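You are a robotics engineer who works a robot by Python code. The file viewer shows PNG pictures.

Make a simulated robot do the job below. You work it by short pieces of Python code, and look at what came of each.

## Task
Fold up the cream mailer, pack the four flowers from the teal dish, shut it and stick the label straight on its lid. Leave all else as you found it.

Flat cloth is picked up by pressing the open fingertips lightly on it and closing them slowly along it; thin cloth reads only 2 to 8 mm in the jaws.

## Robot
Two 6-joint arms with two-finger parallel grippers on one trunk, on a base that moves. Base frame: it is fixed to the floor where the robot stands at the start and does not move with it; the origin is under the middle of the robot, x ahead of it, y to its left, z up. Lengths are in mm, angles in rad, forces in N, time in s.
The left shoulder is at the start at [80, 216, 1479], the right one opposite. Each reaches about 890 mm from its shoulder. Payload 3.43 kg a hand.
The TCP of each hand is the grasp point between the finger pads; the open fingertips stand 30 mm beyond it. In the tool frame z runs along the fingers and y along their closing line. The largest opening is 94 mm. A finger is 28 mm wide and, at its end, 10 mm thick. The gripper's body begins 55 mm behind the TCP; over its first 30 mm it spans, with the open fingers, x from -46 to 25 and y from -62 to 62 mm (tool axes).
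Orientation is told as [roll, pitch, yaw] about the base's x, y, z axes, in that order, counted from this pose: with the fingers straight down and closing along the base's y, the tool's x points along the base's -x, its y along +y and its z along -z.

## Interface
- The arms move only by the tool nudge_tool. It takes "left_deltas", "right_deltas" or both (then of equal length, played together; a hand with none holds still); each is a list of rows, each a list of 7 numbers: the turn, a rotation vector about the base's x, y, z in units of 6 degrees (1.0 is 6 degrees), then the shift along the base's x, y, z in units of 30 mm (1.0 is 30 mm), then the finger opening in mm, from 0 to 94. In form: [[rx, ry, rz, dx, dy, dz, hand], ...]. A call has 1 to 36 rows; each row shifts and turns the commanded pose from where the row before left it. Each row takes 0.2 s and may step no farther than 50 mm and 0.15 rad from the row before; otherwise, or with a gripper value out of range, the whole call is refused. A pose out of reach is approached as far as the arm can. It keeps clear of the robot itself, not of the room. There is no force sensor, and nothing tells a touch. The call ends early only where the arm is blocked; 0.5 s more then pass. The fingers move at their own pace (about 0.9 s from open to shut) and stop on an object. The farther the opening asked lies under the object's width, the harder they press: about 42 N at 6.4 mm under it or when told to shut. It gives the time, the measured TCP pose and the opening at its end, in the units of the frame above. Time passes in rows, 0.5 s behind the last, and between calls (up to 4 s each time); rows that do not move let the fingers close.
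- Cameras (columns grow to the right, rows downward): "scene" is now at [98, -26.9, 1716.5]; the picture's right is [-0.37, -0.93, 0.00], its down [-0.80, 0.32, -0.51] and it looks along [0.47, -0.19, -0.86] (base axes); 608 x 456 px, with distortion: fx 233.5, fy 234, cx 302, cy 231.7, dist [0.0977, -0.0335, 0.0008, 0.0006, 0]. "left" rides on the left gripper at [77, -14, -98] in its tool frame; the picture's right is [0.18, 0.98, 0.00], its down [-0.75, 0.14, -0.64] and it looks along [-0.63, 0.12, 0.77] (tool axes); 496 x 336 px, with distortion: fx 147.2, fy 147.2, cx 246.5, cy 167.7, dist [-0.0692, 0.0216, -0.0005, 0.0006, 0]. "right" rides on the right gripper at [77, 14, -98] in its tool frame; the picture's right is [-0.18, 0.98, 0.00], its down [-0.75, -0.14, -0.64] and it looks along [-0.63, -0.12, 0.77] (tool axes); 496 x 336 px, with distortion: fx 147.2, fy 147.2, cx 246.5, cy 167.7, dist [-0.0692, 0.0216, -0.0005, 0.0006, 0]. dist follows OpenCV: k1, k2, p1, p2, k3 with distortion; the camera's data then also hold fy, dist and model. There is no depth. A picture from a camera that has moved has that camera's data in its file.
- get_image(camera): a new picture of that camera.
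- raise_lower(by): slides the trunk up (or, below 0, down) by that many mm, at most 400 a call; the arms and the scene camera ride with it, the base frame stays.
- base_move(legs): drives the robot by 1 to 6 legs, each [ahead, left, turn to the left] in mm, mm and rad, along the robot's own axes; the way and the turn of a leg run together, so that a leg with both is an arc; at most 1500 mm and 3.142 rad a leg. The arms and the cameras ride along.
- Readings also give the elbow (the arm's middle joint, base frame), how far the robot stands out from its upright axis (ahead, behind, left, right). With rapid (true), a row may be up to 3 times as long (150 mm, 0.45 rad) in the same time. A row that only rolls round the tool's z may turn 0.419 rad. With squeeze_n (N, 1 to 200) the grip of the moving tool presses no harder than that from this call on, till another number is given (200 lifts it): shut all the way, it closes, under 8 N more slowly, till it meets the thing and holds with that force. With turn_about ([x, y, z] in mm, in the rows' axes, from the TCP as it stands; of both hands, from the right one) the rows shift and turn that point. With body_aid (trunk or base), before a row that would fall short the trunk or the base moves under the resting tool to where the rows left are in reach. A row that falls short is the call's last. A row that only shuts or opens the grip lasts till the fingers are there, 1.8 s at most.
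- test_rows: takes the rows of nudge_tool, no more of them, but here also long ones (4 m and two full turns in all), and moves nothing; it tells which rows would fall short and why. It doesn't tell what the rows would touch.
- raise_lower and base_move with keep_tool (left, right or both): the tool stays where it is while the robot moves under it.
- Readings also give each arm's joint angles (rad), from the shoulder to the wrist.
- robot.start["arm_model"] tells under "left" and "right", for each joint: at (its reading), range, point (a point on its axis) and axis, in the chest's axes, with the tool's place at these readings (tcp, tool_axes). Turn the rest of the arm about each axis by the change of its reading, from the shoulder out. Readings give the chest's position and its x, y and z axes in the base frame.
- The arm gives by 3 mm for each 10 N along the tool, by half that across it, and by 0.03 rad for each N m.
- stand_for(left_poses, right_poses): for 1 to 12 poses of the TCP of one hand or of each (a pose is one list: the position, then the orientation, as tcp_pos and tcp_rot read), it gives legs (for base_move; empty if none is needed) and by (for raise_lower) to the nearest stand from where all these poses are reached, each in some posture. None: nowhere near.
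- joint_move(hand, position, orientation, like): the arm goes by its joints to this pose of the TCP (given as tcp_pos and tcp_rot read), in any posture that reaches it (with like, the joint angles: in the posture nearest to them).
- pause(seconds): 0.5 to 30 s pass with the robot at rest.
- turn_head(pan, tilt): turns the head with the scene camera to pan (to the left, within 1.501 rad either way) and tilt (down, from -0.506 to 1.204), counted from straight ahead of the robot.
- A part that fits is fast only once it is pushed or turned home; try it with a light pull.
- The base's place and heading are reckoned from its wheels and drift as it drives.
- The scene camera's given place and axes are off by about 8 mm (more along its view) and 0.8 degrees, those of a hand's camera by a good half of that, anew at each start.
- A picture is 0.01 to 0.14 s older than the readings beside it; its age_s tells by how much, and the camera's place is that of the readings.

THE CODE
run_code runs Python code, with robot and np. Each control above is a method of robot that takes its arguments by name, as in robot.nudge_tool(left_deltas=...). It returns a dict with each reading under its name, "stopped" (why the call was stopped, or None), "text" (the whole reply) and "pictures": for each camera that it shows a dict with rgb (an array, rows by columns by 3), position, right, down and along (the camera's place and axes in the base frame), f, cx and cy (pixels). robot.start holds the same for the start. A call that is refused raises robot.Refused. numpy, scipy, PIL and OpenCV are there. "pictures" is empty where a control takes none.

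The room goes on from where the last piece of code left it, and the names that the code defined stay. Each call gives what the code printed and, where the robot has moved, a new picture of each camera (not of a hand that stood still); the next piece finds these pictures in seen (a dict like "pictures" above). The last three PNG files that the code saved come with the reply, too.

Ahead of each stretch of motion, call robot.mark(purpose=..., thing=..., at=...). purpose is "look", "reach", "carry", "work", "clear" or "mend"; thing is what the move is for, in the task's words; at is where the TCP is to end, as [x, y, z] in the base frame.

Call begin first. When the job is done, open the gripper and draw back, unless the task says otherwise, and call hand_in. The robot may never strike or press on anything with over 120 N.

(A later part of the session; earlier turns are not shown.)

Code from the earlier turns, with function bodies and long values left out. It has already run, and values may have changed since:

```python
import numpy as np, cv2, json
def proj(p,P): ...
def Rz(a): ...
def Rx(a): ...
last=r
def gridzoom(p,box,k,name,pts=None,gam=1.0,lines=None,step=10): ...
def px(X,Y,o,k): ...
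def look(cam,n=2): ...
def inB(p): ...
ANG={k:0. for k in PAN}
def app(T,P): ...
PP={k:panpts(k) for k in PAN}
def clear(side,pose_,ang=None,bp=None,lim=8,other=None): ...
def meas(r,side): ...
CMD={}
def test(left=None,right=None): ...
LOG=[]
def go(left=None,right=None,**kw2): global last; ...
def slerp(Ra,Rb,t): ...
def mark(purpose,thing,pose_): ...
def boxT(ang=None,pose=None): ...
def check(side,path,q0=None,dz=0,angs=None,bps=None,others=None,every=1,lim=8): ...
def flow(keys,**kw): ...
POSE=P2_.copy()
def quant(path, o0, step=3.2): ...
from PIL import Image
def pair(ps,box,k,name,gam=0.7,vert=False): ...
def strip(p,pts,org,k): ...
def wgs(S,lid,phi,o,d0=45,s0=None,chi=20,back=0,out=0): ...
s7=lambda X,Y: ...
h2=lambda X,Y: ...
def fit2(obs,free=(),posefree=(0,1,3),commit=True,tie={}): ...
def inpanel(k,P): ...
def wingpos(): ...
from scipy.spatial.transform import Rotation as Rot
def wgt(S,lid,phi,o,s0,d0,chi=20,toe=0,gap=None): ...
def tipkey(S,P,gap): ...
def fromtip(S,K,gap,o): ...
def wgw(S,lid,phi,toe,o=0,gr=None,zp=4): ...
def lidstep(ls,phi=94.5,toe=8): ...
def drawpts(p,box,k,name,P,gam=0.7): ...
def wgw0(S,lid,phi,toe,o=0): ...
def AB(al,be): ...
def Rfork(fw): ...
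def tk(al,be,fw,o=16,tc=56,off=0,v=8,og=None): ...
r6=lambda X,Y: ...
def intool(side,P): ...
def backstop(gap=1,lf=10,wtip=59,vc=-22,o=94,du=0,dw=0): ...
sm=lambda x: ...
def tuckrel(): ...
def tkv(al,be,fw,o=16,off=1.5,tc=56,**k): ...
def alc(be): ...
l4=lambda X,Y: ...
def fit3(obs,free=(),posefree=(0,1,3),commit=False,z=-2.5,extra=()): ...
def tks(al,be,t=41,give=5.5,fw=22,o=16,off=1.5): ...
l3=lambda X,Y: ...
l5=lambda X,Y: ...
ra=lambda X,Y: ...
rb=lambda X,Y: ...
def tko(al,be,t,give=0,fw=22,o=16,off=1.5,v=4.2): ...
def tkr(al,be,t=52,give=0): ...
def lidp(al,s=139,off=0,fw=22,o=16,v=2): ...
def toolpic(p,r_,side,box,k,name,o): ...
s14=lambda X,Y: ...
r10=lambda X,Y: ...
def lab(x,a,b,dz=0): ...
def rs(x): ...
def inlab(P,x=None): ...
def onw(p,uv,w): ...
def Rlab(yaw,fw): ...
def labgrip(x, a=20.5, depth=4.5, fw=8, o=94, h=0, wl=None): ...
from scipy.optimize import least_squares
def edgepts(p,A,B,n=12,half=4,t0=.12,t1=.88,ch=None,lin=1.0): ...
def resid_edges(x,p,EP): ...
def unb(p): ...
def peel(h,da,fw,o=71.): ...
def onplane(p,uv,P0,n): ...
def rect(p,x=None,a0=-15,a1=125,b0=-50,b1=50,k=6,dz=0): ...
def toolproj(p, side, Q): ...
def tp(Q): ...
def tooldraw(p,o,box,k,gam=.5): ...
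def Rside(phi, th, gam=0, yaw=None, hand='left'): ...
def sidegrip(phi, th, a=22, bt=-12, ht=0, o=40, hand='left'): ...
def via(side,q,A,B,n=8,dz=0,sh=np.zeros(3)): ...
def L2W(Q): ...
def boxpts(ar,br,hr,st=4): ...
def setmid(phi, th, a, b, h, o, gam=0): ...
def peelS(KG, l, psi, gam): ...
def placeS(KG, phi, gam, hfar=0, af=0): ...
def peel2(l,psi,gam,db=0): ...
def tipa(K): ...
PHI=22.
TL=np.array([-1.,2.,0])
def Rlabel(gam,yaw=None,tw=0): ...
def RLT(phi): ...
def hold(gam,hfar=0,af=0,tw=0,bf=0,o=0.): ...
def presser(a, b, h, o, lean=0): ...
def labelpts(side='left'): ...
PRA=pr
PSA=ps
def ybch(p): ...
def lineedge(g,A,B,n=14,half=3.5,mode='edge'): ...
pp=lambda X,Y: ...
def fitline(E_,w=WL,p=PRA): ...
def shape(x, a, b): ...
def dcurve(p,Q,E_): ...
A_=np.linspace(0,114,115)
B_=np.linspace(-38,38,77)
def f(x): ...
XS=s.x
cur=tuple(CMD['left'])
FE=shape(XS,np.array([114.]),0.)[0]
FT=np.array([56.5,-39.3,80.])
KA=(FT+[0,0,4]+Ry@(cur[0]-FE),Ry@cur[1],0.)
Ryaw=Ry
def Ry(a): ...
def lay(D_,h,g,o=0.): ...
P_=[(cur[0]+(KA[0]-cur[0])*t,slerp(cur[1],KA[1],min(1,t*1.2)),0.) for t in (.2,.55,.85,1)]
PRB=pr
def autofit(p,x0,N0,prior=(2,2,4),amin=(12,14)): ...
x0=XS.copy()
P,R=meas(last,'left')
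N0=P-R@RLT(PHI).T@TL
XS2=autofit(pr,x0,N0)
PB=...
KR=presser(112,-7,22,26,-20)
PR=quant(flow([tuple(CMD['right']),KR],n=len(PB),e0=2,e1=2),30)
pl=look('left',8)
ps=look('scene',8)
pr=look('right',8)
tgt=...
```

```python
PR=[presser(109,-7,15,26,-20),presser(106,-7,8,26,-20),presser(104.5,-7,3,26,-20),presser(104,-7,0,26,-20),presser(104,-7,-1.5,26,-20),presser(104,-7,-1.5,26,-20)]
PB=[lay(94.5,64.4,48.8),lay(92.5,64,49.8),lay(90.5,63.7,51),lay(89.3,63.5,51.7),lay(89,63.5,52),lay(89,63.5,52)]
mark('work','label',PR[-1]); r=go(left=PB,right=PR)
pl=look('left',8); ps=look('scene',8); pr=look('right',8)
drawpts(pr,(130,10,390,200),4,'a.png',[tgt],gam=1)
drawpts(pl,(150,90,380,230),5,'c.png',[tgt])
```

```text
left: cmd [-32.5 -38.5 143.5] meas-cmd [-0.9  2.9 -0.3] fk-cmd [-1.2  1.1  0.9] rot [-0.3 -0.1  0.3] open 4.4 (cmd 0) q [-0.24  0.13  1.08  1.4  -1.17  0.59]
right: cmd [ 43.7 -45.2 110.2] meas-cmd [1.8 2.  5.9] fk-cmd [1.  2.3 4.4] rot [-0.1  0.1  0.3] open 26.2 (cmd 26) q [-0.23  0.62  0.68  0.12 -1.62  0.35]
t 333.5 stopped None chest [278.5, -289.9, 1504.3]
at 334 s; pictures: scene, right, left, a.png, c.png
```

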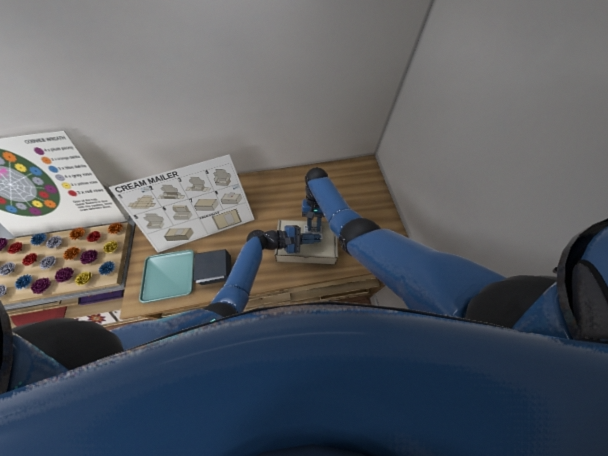

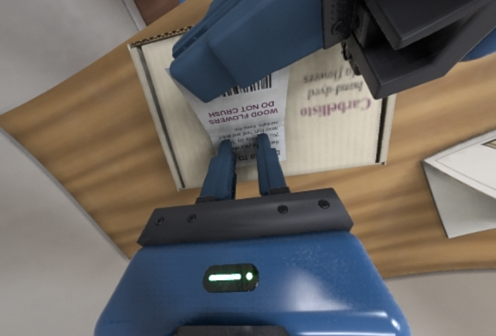

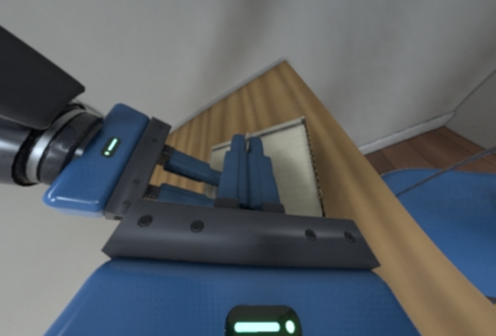

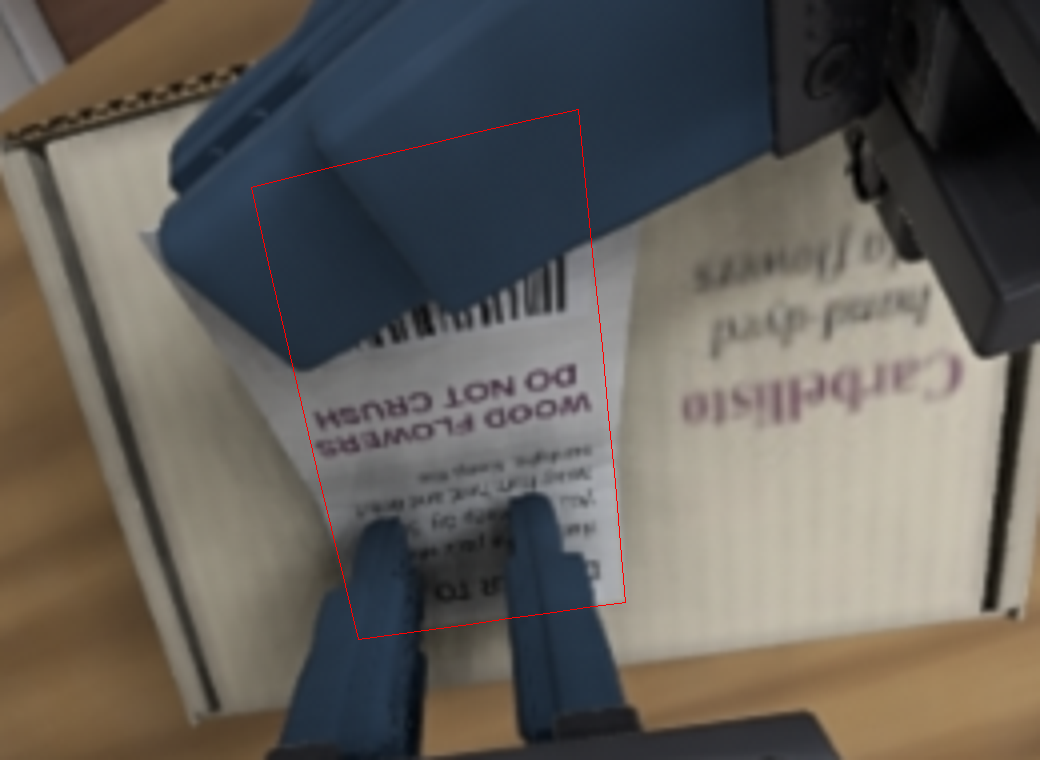

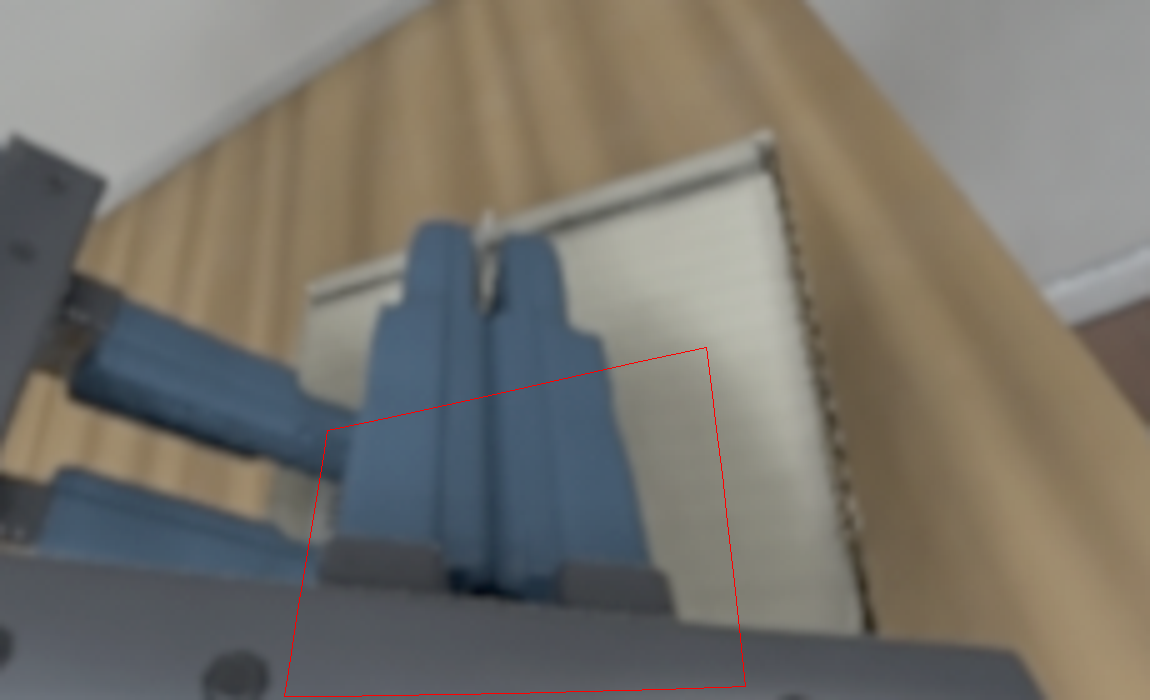

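```python
PRC=pr
def lidlines(p,uL=(-20,68),uR=(-60,68),verbose=True):
    Y=np.asarray(p['rgb']).astype(float).mean(2); out={}
    pj=lambda u,v: np.array(proj(inB(p),np.array([[u,v,80.]]))).ravel()
    for nm,v,ur in [('L',96.4,uL),('R',-128.9,uR)]:
        E_=np.array([lineedge(Y,pj(u,v),pj(u+.05,v),1,half=5,mode='dark')[0] for u in np.linspace(*ur,12)])
        out[nm]=fitline(E_,p=p)
    sep=out['L'][0][1]-out['R'][0][1]; h=inB(p)['position'][2]-80
    ang=[((np.degrees(np.arctan2(out[k_][1][1],out[k_][1][0]))+45)%90-45) for k_ in 'LR']
    if verbose: print('gaps v',out['L'][0].round(1),out['R'][0].round(1),'ang',np.round(ang,2),'sep %.1f'%sep,'cam h %.1f'%h,'true h %.1f'%(h*225.3/sep),'cam w read %.1f'%inB(p)['position'][2])
    return out
lidlines(PRA,(10,68),(10,68)); lidlines(PRC,(10,68),(10,68))
print('cmd dz',110.2-161.6, [ (np.round(meas(l_[1],'right')[0]-l_[0]['right'][0],1), l_[1]['chest position']) for l_ in LOG[-4:]])
im=np.clip((ybch(PRC)[60:190,150:340]+5)*6,0,255).astype(np.uint8); Image.fromarray(im).resize((1140,780),Image.BICUBIC).save('a.png')
```

```text
gaps v [39.  96.5] [  39.  -129.3] ang [ 0.14 -0.65] sep 225.7 cam h 201.5 true h 201.1 cam w read 281.5
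gaps v [39.1 96.7] [  38.8 -127.6] ang [ 0.18 -0.72] sep 224.4 cam h 156.1 true h 156.8 cam w read 236.1
cmd dz -51.39999999999999 [(array([ 1.1,  2.1, -0.6]), [281.3, -289.1, 1505.8]), (array([ 1.1,  2.2, -0.6]), [281.3, -289.1, 1505.8]), (array([0.9, 1.9, 0.5]), [281.2, -289.1, 1505.8]), (array([1.8, 2. , 5.9]), [278.5, -289.9, 1504.3])]
at 334 s; pictures: a.png
```

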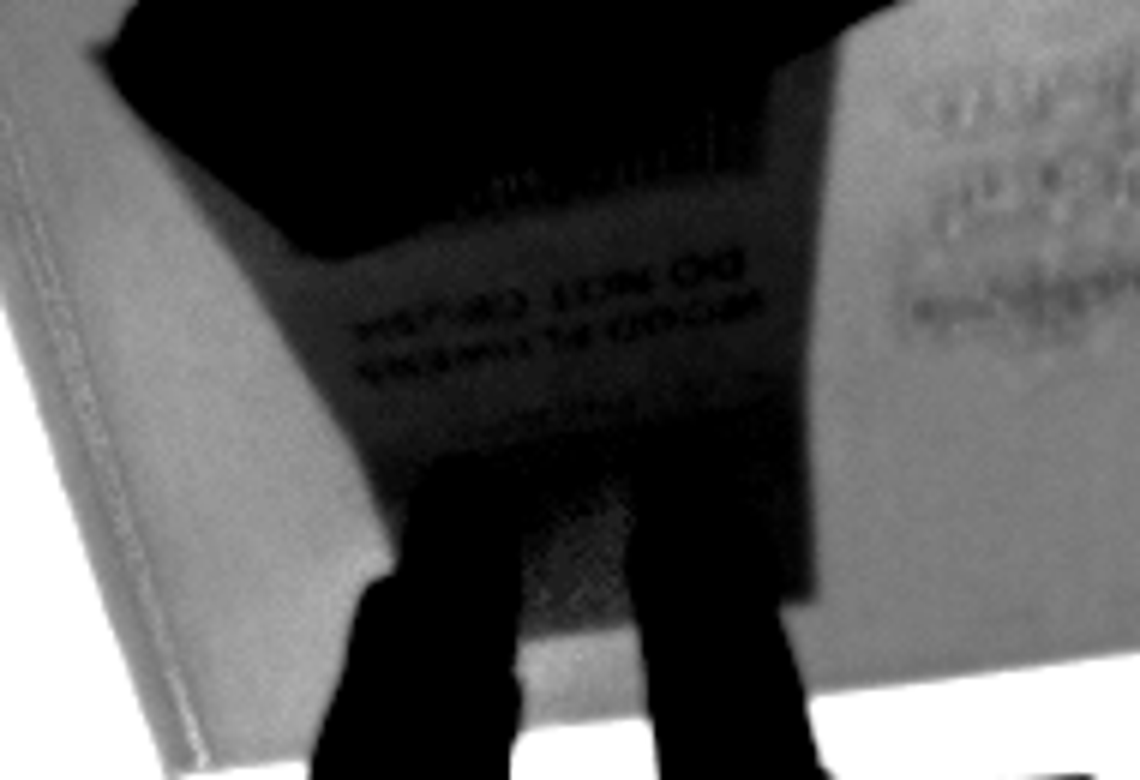

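```python
def Rhold(phi,th):
    f,t=np.radians(phi),np.radians(th); z=np.array([np.sin(f)*np.cos(t),-np.cos(f)*np.cos(t),-np.sin(t)]); x=np.array([np.sin(f)*np.sin(t),-np.cos(f)*np.sin(t),np.cos(t)])
    return np.c_[x,np.cross(z,x),z]
def holdp(u,v,w,o=40.,phi=12,th=48):
    R=Rhold(phi,th); return (np.array([u,v,w])-R@np.array([-14,0,30.]),R,o)
cur=tuple(CMD['left']); up=-Rlabel(52)[:,0]
Ko=(cur[0],cur[1],22.)
L1=(cur[0]+up*24+[0,4,0],cur[1],22.)
KHh=holdp(-4,80,96)
L2=(np.array([-44,35,165.]),slerp(cur[1],KHh[1],.35),30.)
L3=(np.array([-14,88,140.]),slerp(cur[1],KHh[1],.85),38.)
PLr_=[Ko,Ko]+quant(flow([Ko,L1,L2,L3,KHh],vmax=28,wmax=.13,e0=1.5,e1=2),22)
KR=presser(104,-7,1.8,26,-20)
PRr_=[presser(104,-7,0,26,-20)]+[KR]*(len(PLr_)-1)
check('left',PLr_,lim=14,others=PRr_)
test(left=PLr_,right=PRr_)
```

```text
l 0 [-32. -39. 144.] o22 q [-0.24  0.13  1.07  1.4  -1.17  0.59]  dq0.01 lid:body=9 tuck:body=13 OTHER:body=15
l 1 [-32. -39. 144.] o22 q [-0.24  0.13  1.07  1.4  -1.17  0.59]  dq0.00 lid:body=9 tuck:body=13 OTHER:body=15
l 2 [-38. -38. 151.] o22 q [-0.25  0.1   1.13  1.39 -1.18  0.62]  dq0.06 OTHER:body=15
l 3 [-51. -28. 167.] o22 q [-0.22  0.03  1.28  1.34 -1.21  0.73]  dq0.15 
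l 4 [-52.  -2. 170.] o26 q [-0.16  0.    1.37  1.24 -1.25  0.87]  dq0.15 
l 5 [-47.  24. 167.] o26 q [-0.11  0.    1.41  1.15 -1.29  1.01]  dq0.13 
l 6 [-40.  48. 162.] o31 q [-0.06  0.02  1.42  1.06 -1.33  1.13]  dq0.12 
l 7 [-32.  67. 156.] o31 q [-0.04  0.04  1.42  0.97 -1.36  1.25]  dq0.12 
l 8 [-23.  81. 149.] o36 q [-0.03  0.08  1.39  0.89 -1.39  1.36]  dq0.12 
l 9 [-14.  88. 139.] o36 q [-0.04  0.12  1.35  0.81 -1.4   1.48]  dq0.12 
l 10 [ -8.  89. 131.] o36 q [-0.05  0.15  1.31  0.76 -1.39  1.57]  dq0.09 
l 11 [ -6.  89. 128.] o40 q [-0.06  0.16  1.29  0.74 -1.39  1.6 ]  dq0.03 
left_deltas 12 rows, max step 26.7 mm 0.125 rad
right_deltas 12 rows, max step 1.8 mm 0.0 rad
every row is in reach
at 334 s; pictures: scene
```

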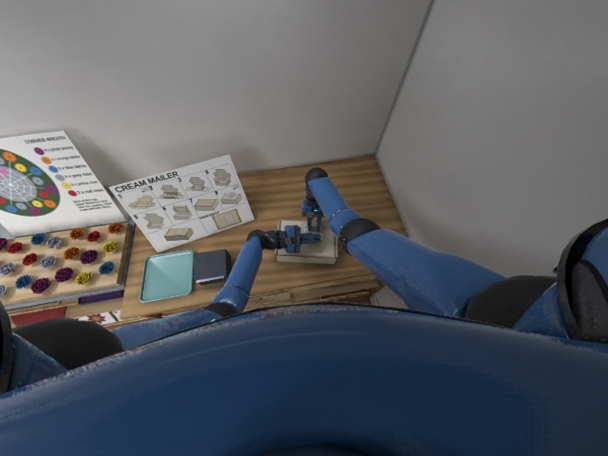

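```python
PRr_=[presser(104,-7,h_,26,-20) for h_ in np.interp(np.arange(len(PLr_)),[0,4,8],[0,0,1.8])]
mark('clear','label',PLr_[-1]); r=go(left=PLr_,right=PRr_)
pl=look('left',8); ps=look('scene',8); pr=look('right',8); PRD=pr; PLD=pl
drawpts(pr,(120,10,410,200),4,'a.png',[tgt],gam=1)
drawpts(ps,(255,190,365,285),10,'b.png',[tgt],gam=.8)
drawpts(pl,(130,20,380,220),4,'c.png',[tgt],gam=1)
```

```text
left: cmd [ -6.   89.5 127.7] meas-cmd [0.5 1.8 0.1] fk-cmd [0.5 0.9 0.6] rot [ 0.  -0.2  0.3] open 40.9 (cmd 40) q [-0.06  0.16  1.31  0.74 -1.4   1.6 ]
right: cmd [ 43.7 -45.2 113.5] meas-cmd [ 0.5  2.3 -0. ] fk-cmd [2.2 2.2 0.8] rot [-0.3  0.1  0.2] open 26.2 (cmd 26) q [-0.23  0.61  0.69  0.12 -1.63  0.35]
t 336.4 stopped None chest [281.6, -289.3, 1504.2]
at 336 s; pictures: scene, left, a.png, b.png, c.png
```

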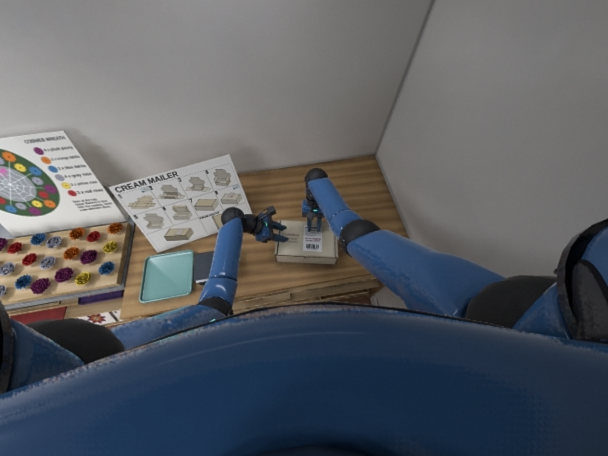

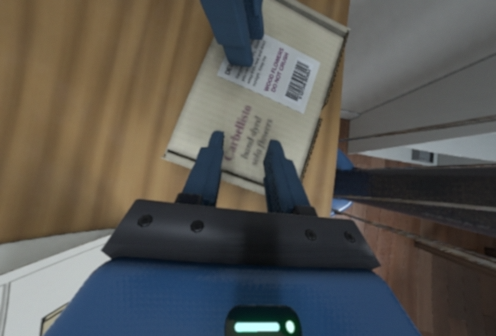

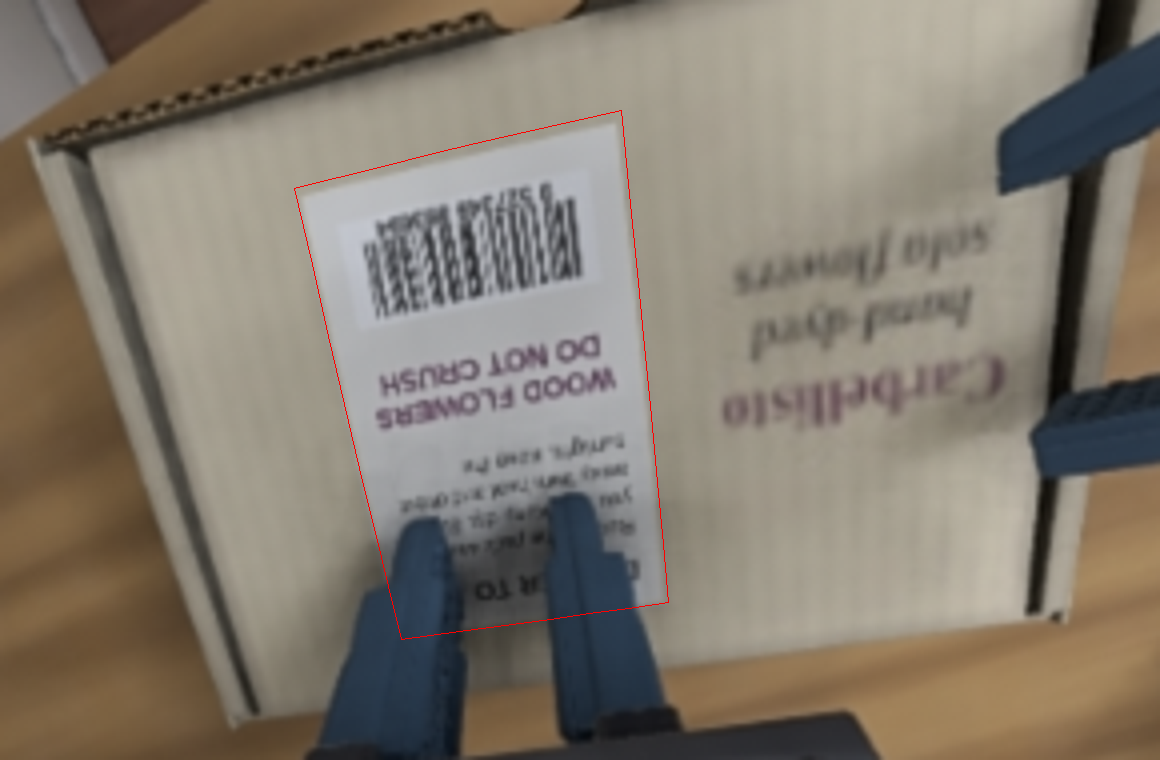

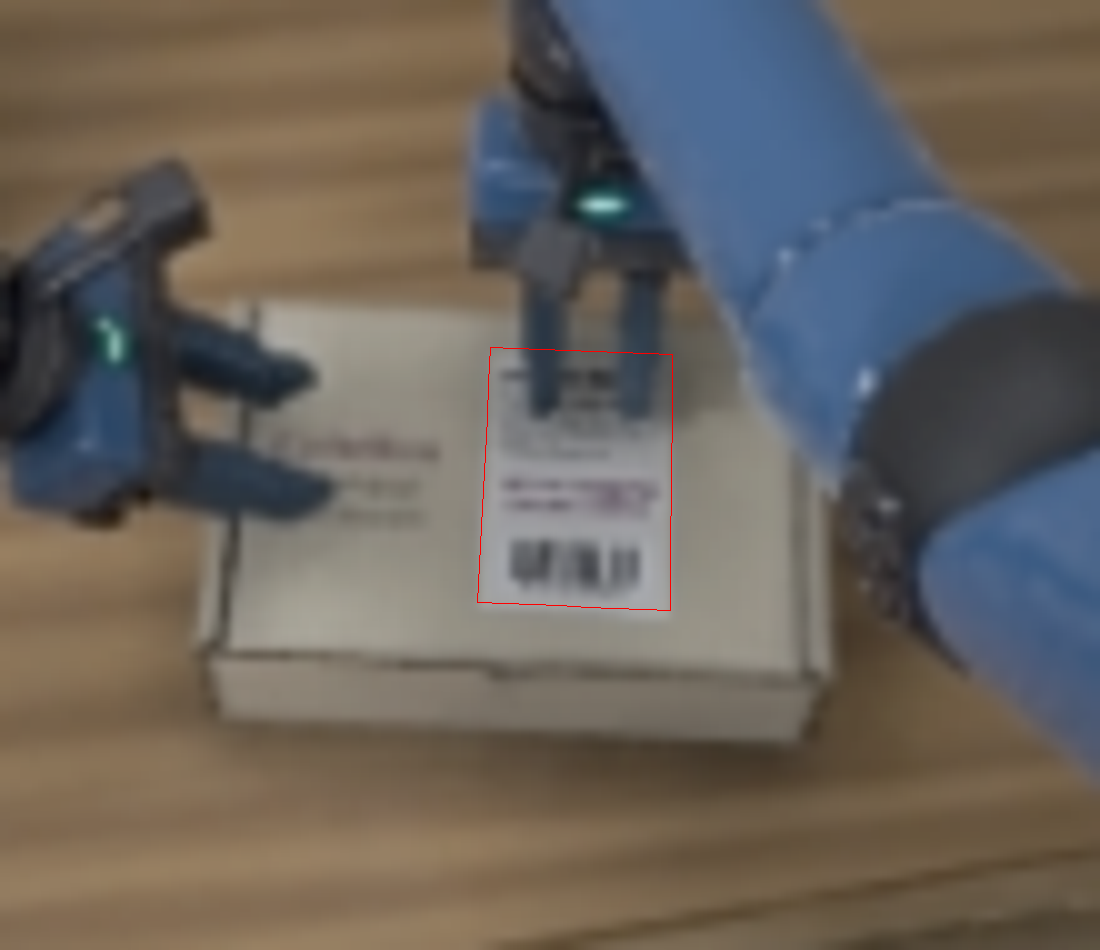

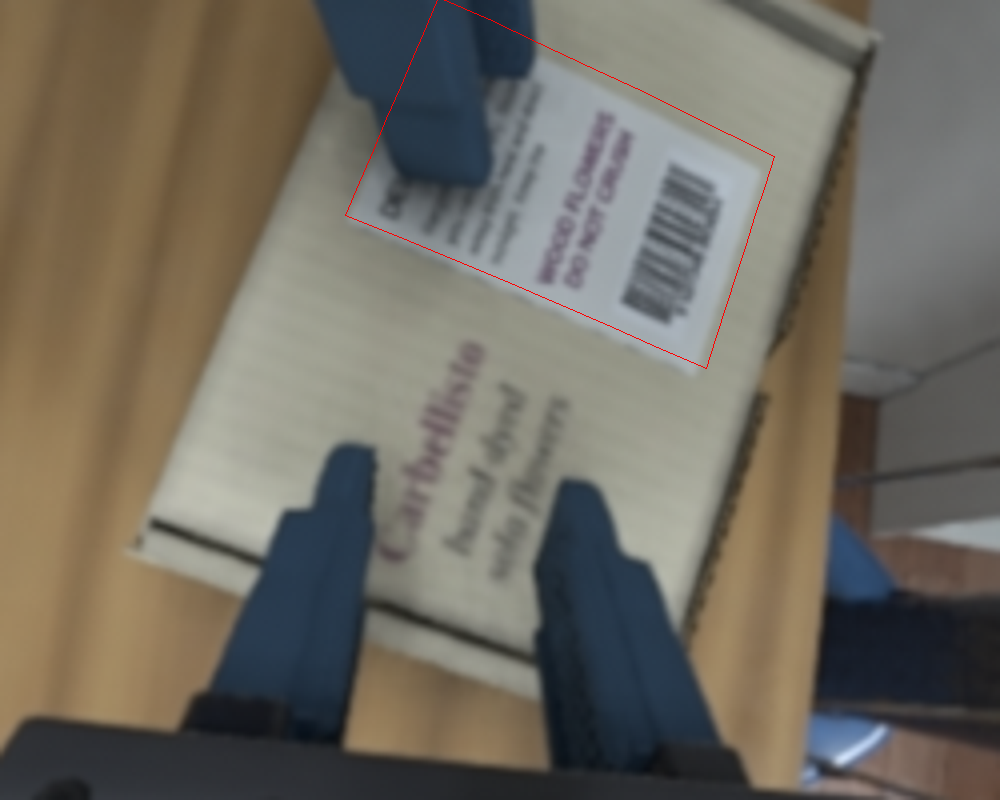

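```python
for k_ in ('lid','tuck','WL','WR','FW','BW','IL','OL','SL'):
    print(k_,np.round(PP[k_].min(0),1),np.round(PP[k_].max(0),1))
print(ANG)
T=boxT(); 
for k_ in ('lid','tuck','WL','WR','FW','SL'): X=app(T[k_],PP[k_]); print(k_,X.min(0).round(1),X.max(0).round(1))
pair([PRC,PRD],(120,10,260,80),5,'a.png',.8)
gridzoom(PLD,(270,0,370,70),11,'b.png',gam=.8)
pair([PSA,ps],(270,240,345,272),8,'c.png',.8)
```

```text
lid [ 156.5 -111.     0. ] [310. 111.   0.]
tuck [ 310. -109.    0.] [381. 109.   0.]
WL [159. 111.   0.] [301. 180.   0.]
WR [ 159. -180.    0.] [ 301. -111.    0.]
FW [-155.5 -120.     0. ] [-78.5 120.    0. ]
BW [  78.5 -120.     0. ] [156.5 120.    0. ]
IL [-76. 208.   0.] [ 76.  283.5   0. ]
OL [-80.  122.5   0. ] [ 80.  201.5   0. ]
SL [-76.  201.5   0. ] [ 76. 208.   0.]
{'floor': 0.0, 'FW': 88, 'BW': 89.5, 'lid': 90.5, 'tuck': 90, 'FEL': 90, 'BEL': 90, 'WL': 91, 'OL': 90, 'SL': 88, 'IL': 90, 'FER': 90, 'BER': 90, 'WR': 91, 'OR': 90, 'SR': 89, 'IR': 90}
lid [ -75.7 -126.3   78. ] [78.6 96.3 78. ]
tuck [ -75.7 -123.7    7. ] [-74.9  94.3  78. ]
WL [-65.9  94.7   9. ] [76.1 96.2 78. ]
WR [ -66.7 -126.3    9. ] [  75.3 -124.6   78. ]
FW [ -82.6 -134.7    0. ] [-79.1 105.3  77. ]
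SL [-76.6 100.7  79. ] [ 75.4 107.8  79.2]
at 336 s; pictures: a.png, b.png, c.png
```

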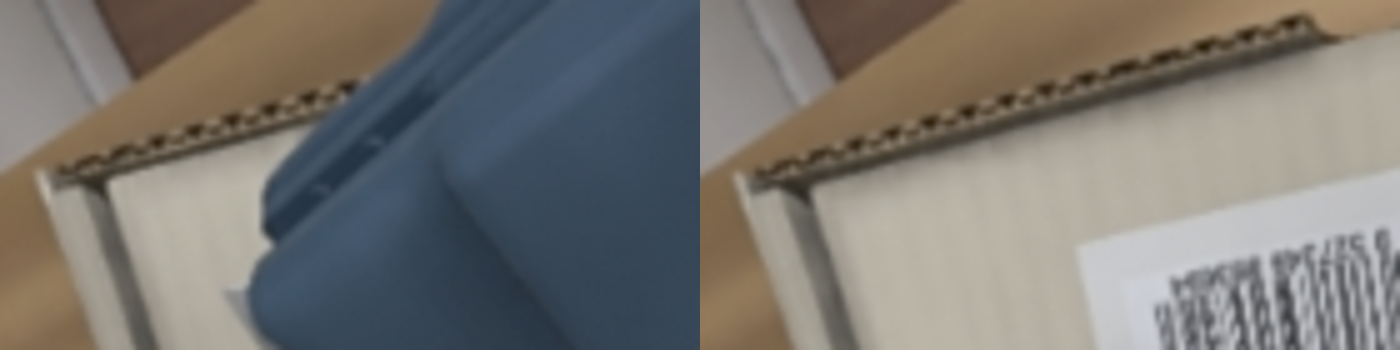

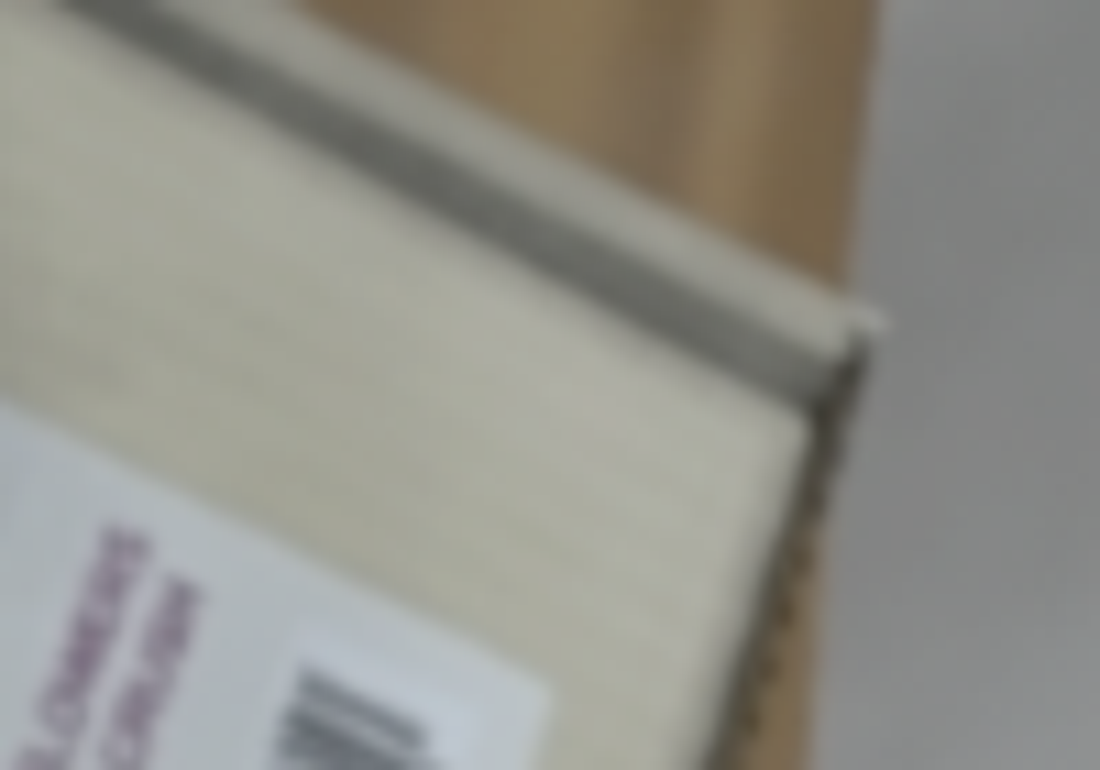

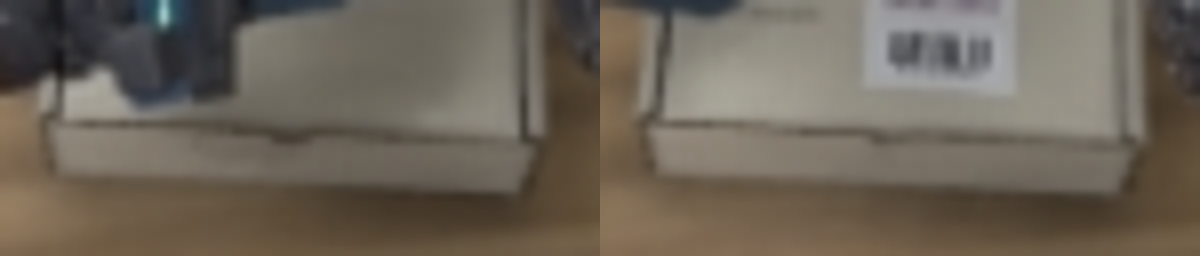

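```python
def outer(p,uL=(25,70),uR=(25,70)):
    G=ybch(p); out=[]
    pj=lambda u,v: np.array(proj(inB(p),np.array([[u,v,80.]]))).ravel()
    for v,ur in [(109,uL),(-141,uR)]:
        E_=np.array([lineedge(G,pj(u,v),pj(u+.05,v),1,half=4)[0] for u in np.linspace(*ur,14)]); out.append(fitline(E_,p=p))
    return out[0][0][1]-out[1][0][1], inB(p)['position'][2]-80, [o_[2].round(2) for o_ in out]
s0_,h0,_=outer(PRA,(45,72),(45,72))
for nm,p_ in [('A',PRA),('B',PRB),('C',PRC),('D',PRD)]:
    s_,h_,e_=outer(p_,(45,72),(45,72)); print(nm,'sep %.2f read h %.1f true h %.1f'%(s_,h_,h_*s0_/s_),e_)
# label on the sunk lid
def onlid(p,uv,sink=4.):
    n=np.array([-sink/154,0,1.]); return onplane(p,uv,np.array([78,0,80.]),n)
def labelang(p,sink=4.,aR=(4,70),aL=(4,106)):
    G=ybch(p); res={}
    def pj(a,b):
        u=-57.3+a+.7; return np.array(proj(inB(p),np.array([[u,-39.3+b,80-sink*(78-u)/154]]))).ravel()
    for nm,pts in [('left edge',[((a,38),(a+.1,38)) for a in np.linspace(*aL,16)]),('right edge',[((a,-38),(a+.1,-38)) for a in np.linspace(*aR,14)]),('near edge',[((0,b),(0,b+.1)) for b in np.linspace(-33,33,12)])]:
        Q=np.array([onlid(p,lineedge(G,pj(*A),pj(*B),1,half=4)[0],sink) for A,B in pts])[:,:2]; c=Q.mean(0); d=np.linalg.svd(Q-c)[2][0]
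        print(nm,c.round(1),'ang %.2f'%((np.degrees(np.arctan2(d[1],d[0]))+45)%90-45),'max dev %.2f'%np.abs(np.cross(d,Q-c)).max())
labelang(PRD)
G=ybch(PRD); pj=lambda u,v: np.array(proj(inB(PRD),np.array([[u,v,80.]]))).ravel()
for v,ur in [(-141,(-70,70)),(109,(30,72))]:
    c,d,e=fitline(np.array([lineedge(G,pj(u,v),pj(u+.05,v),1,half=4)[0] for u in np.linspace(*ur,14)]),p=PRD); print('wall',c.round(1),'ang %.2f'%((np.degrees(np.arctan2(d[1],d[0]))+45)%90-45),e.round(2))
```

```text
A sep 246.45 read h 201.5 true h 201.5 [np.float64(0.12), np.float64(0.15)]
B sep 246.51 read h 201.5 true h 201.4 [np.float64(0.11), np.float64(0.18)]
C sep 244.76 read h 156.1 true h 157.2 [np.float64(0.14), np.float64(0.18)]
D sep 246.53 read h 156.2 true h 156.2 [np.float64(0.12), np.float64(0.13)]
left edge [-1.6 -1.9] ang -0.28 max dev 0.16
right edge [-19.6 -77.8] ang -0.29 max dev 0.14
near edge [-56.8 -39.3] ang -0.24 max dev 0.15
wall [  -0.2 -139.4] ang -0.33 0.3
wall [ 50.5 107.4] ang -2.40 3.53
at 336 s; pictures: none, as the robot has not moved
```

```python
o=(130,20);k=4
for nm,XY in [('gap',(205,541)),('inner',(205,547)),('outer',(200,580)),('gap',(450,632)),('inner',(450,638)),('outer',(445,666)),('back corner',(130,552))]:
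    print(nm,onw(PLD,px(*XY,o,k),80.5).round(1))
cur=tuple(CMD['left']); bl=np.array([0.4,1.6,0])
def hw(w,dv=0): K=holdp(-2,104.5+dv,w,40,phi=0,th=50); return (K[0]-bl,K[1],K[2])
PH=flow([cur,hw(88),hw(81.5)],vmax=14,wmax=.1,e0=1,e1=1.5)+[hw(78.5),hw(77)]
check('left',PH,lim=6)
def rubp(a,b,press=1.7): return presser(a,b,3.2-(104-a)*.03-press,26,-20)
R1=[rubp(a_,b_) for a_,b_ in [(101,-5),(92,-1),(78,0),(62,0),(46,0),(30,0),(15,0),(6,0),(3.5,0)]]
check('right',R1,lim=-5,others=PH[-1],every=4)
```

```text
gap [59.  98.3 80.5]
inner [58.4 99.8 80.5]
outer [ 56.5 108.4  80.5]
gap [-10.9  99.   80.5]
inner [-11.5 100.6  80.5]
outer [-12.8 108.3  80.5]
back corner [ 76.2 107.7  80.5]
l 0 [ -5.  96. 127.] o40 q [-0.05  0.18  1.27  0.73 -1.43  1.55]  dq0.06 
l 1 [ -3. 105. 126.] o40 q [-0.03  0.23  1.2   0.71 -1.49  1.45]  dq0.09 
l 2 [ -2. 112. 118.] o40 q [-0.02  0.27  1.12  0.69 -1.51  1.37]  dq0.08 
l 3 [ -2. 111. 113.] o40 q [-0.02  0.28  1.1   0.7  -1.5   1.36]  dq0.02 OL:f-=5 SL:f-=2 IL:f+=3
l 4 [ -2. 111. 110.] o40 q [-0.02  0.28  1.09  0.7  -1.49  1.36]  dq0.01 lid:f+=5 FEL:f+=4 BEL:f-=6 WL:f+=5 OL:f-=3 SL:f-=-0 IL:f+=1
l 5 [ -2. 111. 109.] o40 q [-0.02  0.28  1.08  0.7  -1.48  1.35]  dq0.01 lid:f+=4 FEL:f+=3 BEL:f-=4 WL:f+=4 OL:f-=2 SL:f-=-1 IL:f+=-0
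r 0 [ 41. -43. 113.] o26 q [-0.23  0.58  0.72  0.12 -1.64  0.36]  dq0.03 
r 4 [-14. -38. 111.] o26 q [-0.29  0.38  1.06  0.14 -1.76  0.43]  dq0.08 
r 8 [-57. -38. 110.] o26 q [-0.33  0.25  1.24  0.16 -1.81  0.47]  dq0.01
at 336 s; pictures: none, as the robot has not moved
```

```python
mark('reach','cream mailer',PH[-1]); r=go(left=PH)
mark('work','label',R1[-1]); r=go(right=R1)
pl=look('left',8); ps=look('scene',8); pr=look('right',8); PLE=pl; PRE=pr
drawpts(pr,(100,30,410,230),4,'a.png',[tgt],gam=1)
drawpts(ps,(255,190,365,285),10,'b.png',[tgt],gam=.8)
drawpts(pl,(130,20,380,220),4,'c.png',[tgt],gam=1)
```

```text
left: cmd [ -2.4 111.5 109. ] meas-cmd [1.  2.6 3.3] fk-cmd [0.4 3.1 4.3] rot [-0.  -0.4  0.3] open 40.3 (cmd 40) q [-0.02  0.28  1.11  0.7  -1.49  1.36]
right: cmd [ 43.7 -45.2 113.5] meas-cmd [0.4 1.6 0.5] fk-cmd [0.4 3.7 0.9] rot [-0.3  0.1  0.2] open 26.2 (cmd 26) q [-0.23  0.61  0.69  0.12 -1.63  0.35]
t 337.7 stopped None chest [279.3, -288.3, 1504.5]
left: cmd [ -2.4 111.5 109. ] meas-cmd [1.1 2.6 3.2] fk-cmd [0.1 3.1 4.1] rot [-0.  -0.3  0.4] open 40.3 (cmd 40) q [-0.02  0.28  1.11  0.7  -1.49  1.36]
right: cmd [-56.8 -37.8 110.2] meas-cmd [2.6 2.1 1.1] fk-cmd [1.9 4.8 1.6] rot [-0.3  0.1  0.3] open 26.2 (cmd 26) q [-0.33  0.27  1.23  0.16 -1.81  0.48]
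t 340.4 stopped None chest [279.5, -288.4, 1504.3]
at 340 s; pictures: scene, right, left, a.png, b.png, c.png
```

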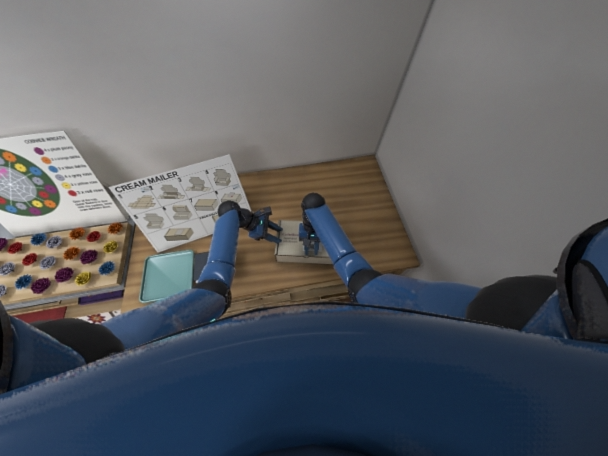

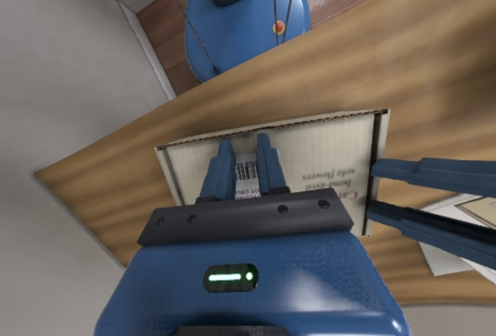

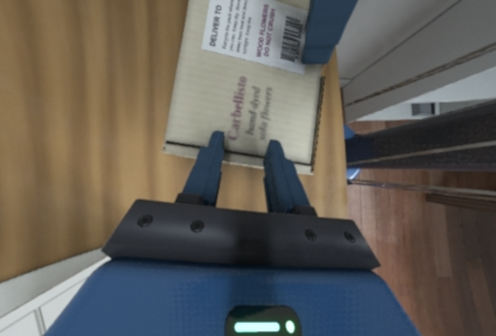

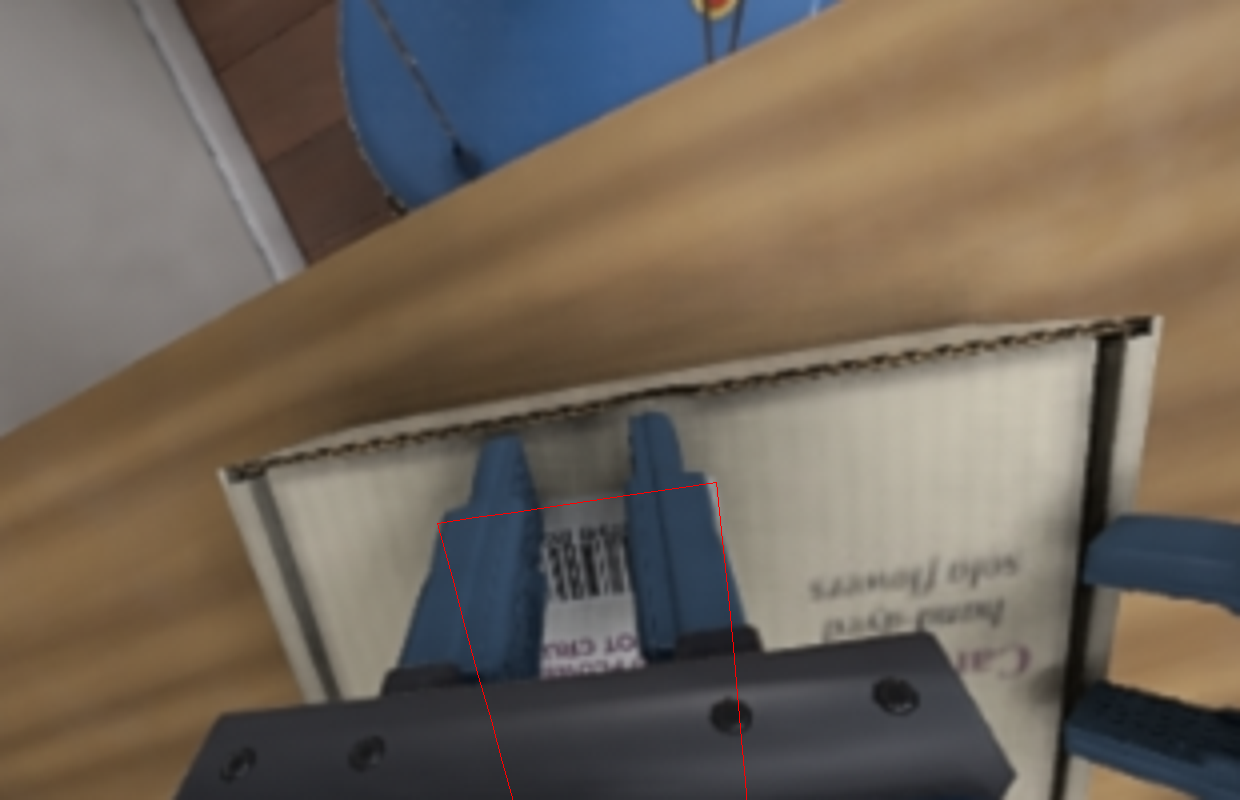

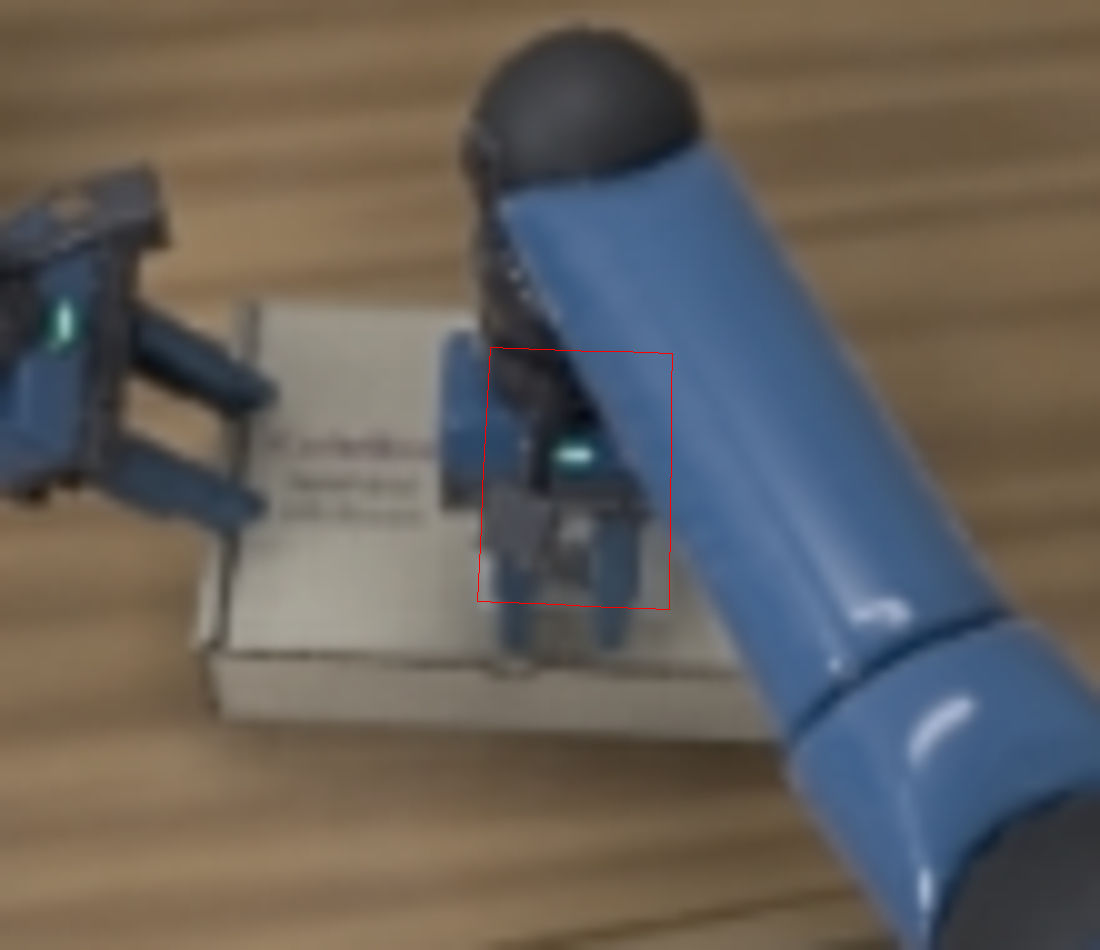

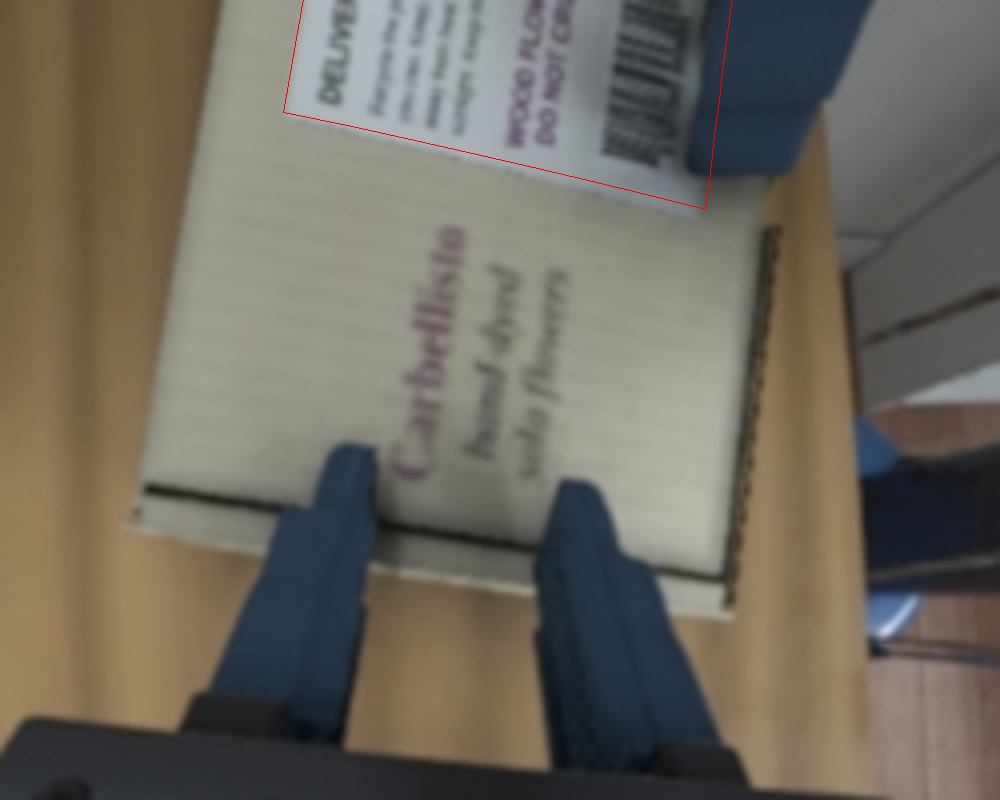

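```python
R2=[rubp(a_,b_,p_) for a_,b_,p_ in [(4,-6,1.6),(5,-13,1.5),(16,-14,1.4),(35,-14,1.4),(56,-14,1.4),(77,-14,1.4),(97,-14,1.4),(109,-13,1.4),(111,-5,1.5),(111,6,1.5),(109,13,1.6),(97,14,1.8),(77,14,1.8),(56,14,1.8),(35,14,1.8),(16,14,1.8),(6,14,1.8),(3,14,1.8)]]
check('right',R2,lim=-5,others=tuple(CMD['left']),every=4)
mark('work','label',R2[-1]); r=go(right=R2)
pl=look('left',8); pr=look('right',8)
pair([PLE,pl],(180,0,350,90),3,'a.png',1.0)
drawpts(pr,(100,30,410,230),4,'b.png',[tgt],gam=1)
```

```text
r 0 [-56. -44. 110.] o26 q [-0.31  0.25  1.25  0.15 -1.81  0.46]  dq0.02 
r 4 [ -4. -52. 112.] o26 q [-0.25  0.39  1.04  0.13 -1.76  0.39]  dq0.10 
r 8 [ 51. -43. 114.] o26 q [-0.23  0.64  0.63  0.12 -1.6   0.35]  dq0.05 
r 12 [ 17. -24. 112.] o26 q [-0.29  0.52  0.84  0.14 -1.68  0.41]  dq0.15 
r 16 [-54. -24. 110.] o26 q [-0.35  0.28  1.2   0.16 -1.79  0.5 ]  dq0.04 
r 17 [-57. -24. 110.] o26 q [-0.35  0.27  1.21  0.17 -1.79  0.5 ]  dq0.01 
left: cmd [ -2.4 111.5 109. ] meas-cmd [1.1 2.5 3.2] fk-cmd [0.1 3.  4. ] rot [-0.  -0.3  0.4] open 40.3 (cmd 40) q [-0.02  0.28  1.11  0.7  -1.49  1.36]
right: cmd [-57.2 -23.8 110.1] meas-cmd [2.9 2.9 0.7] fk-cmd [2.4 3.7 0.8] rot [-0.3  0.1  0.3] open 26.2 (cmd 26) q [-0.36  0.29  1.2   0.16 -1.8   0.5 ]
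t 344.5 stopped None chest [279.6, -288.5, 1504.3]
at 344 s; pictures: scene, right, a.png, b.png
```

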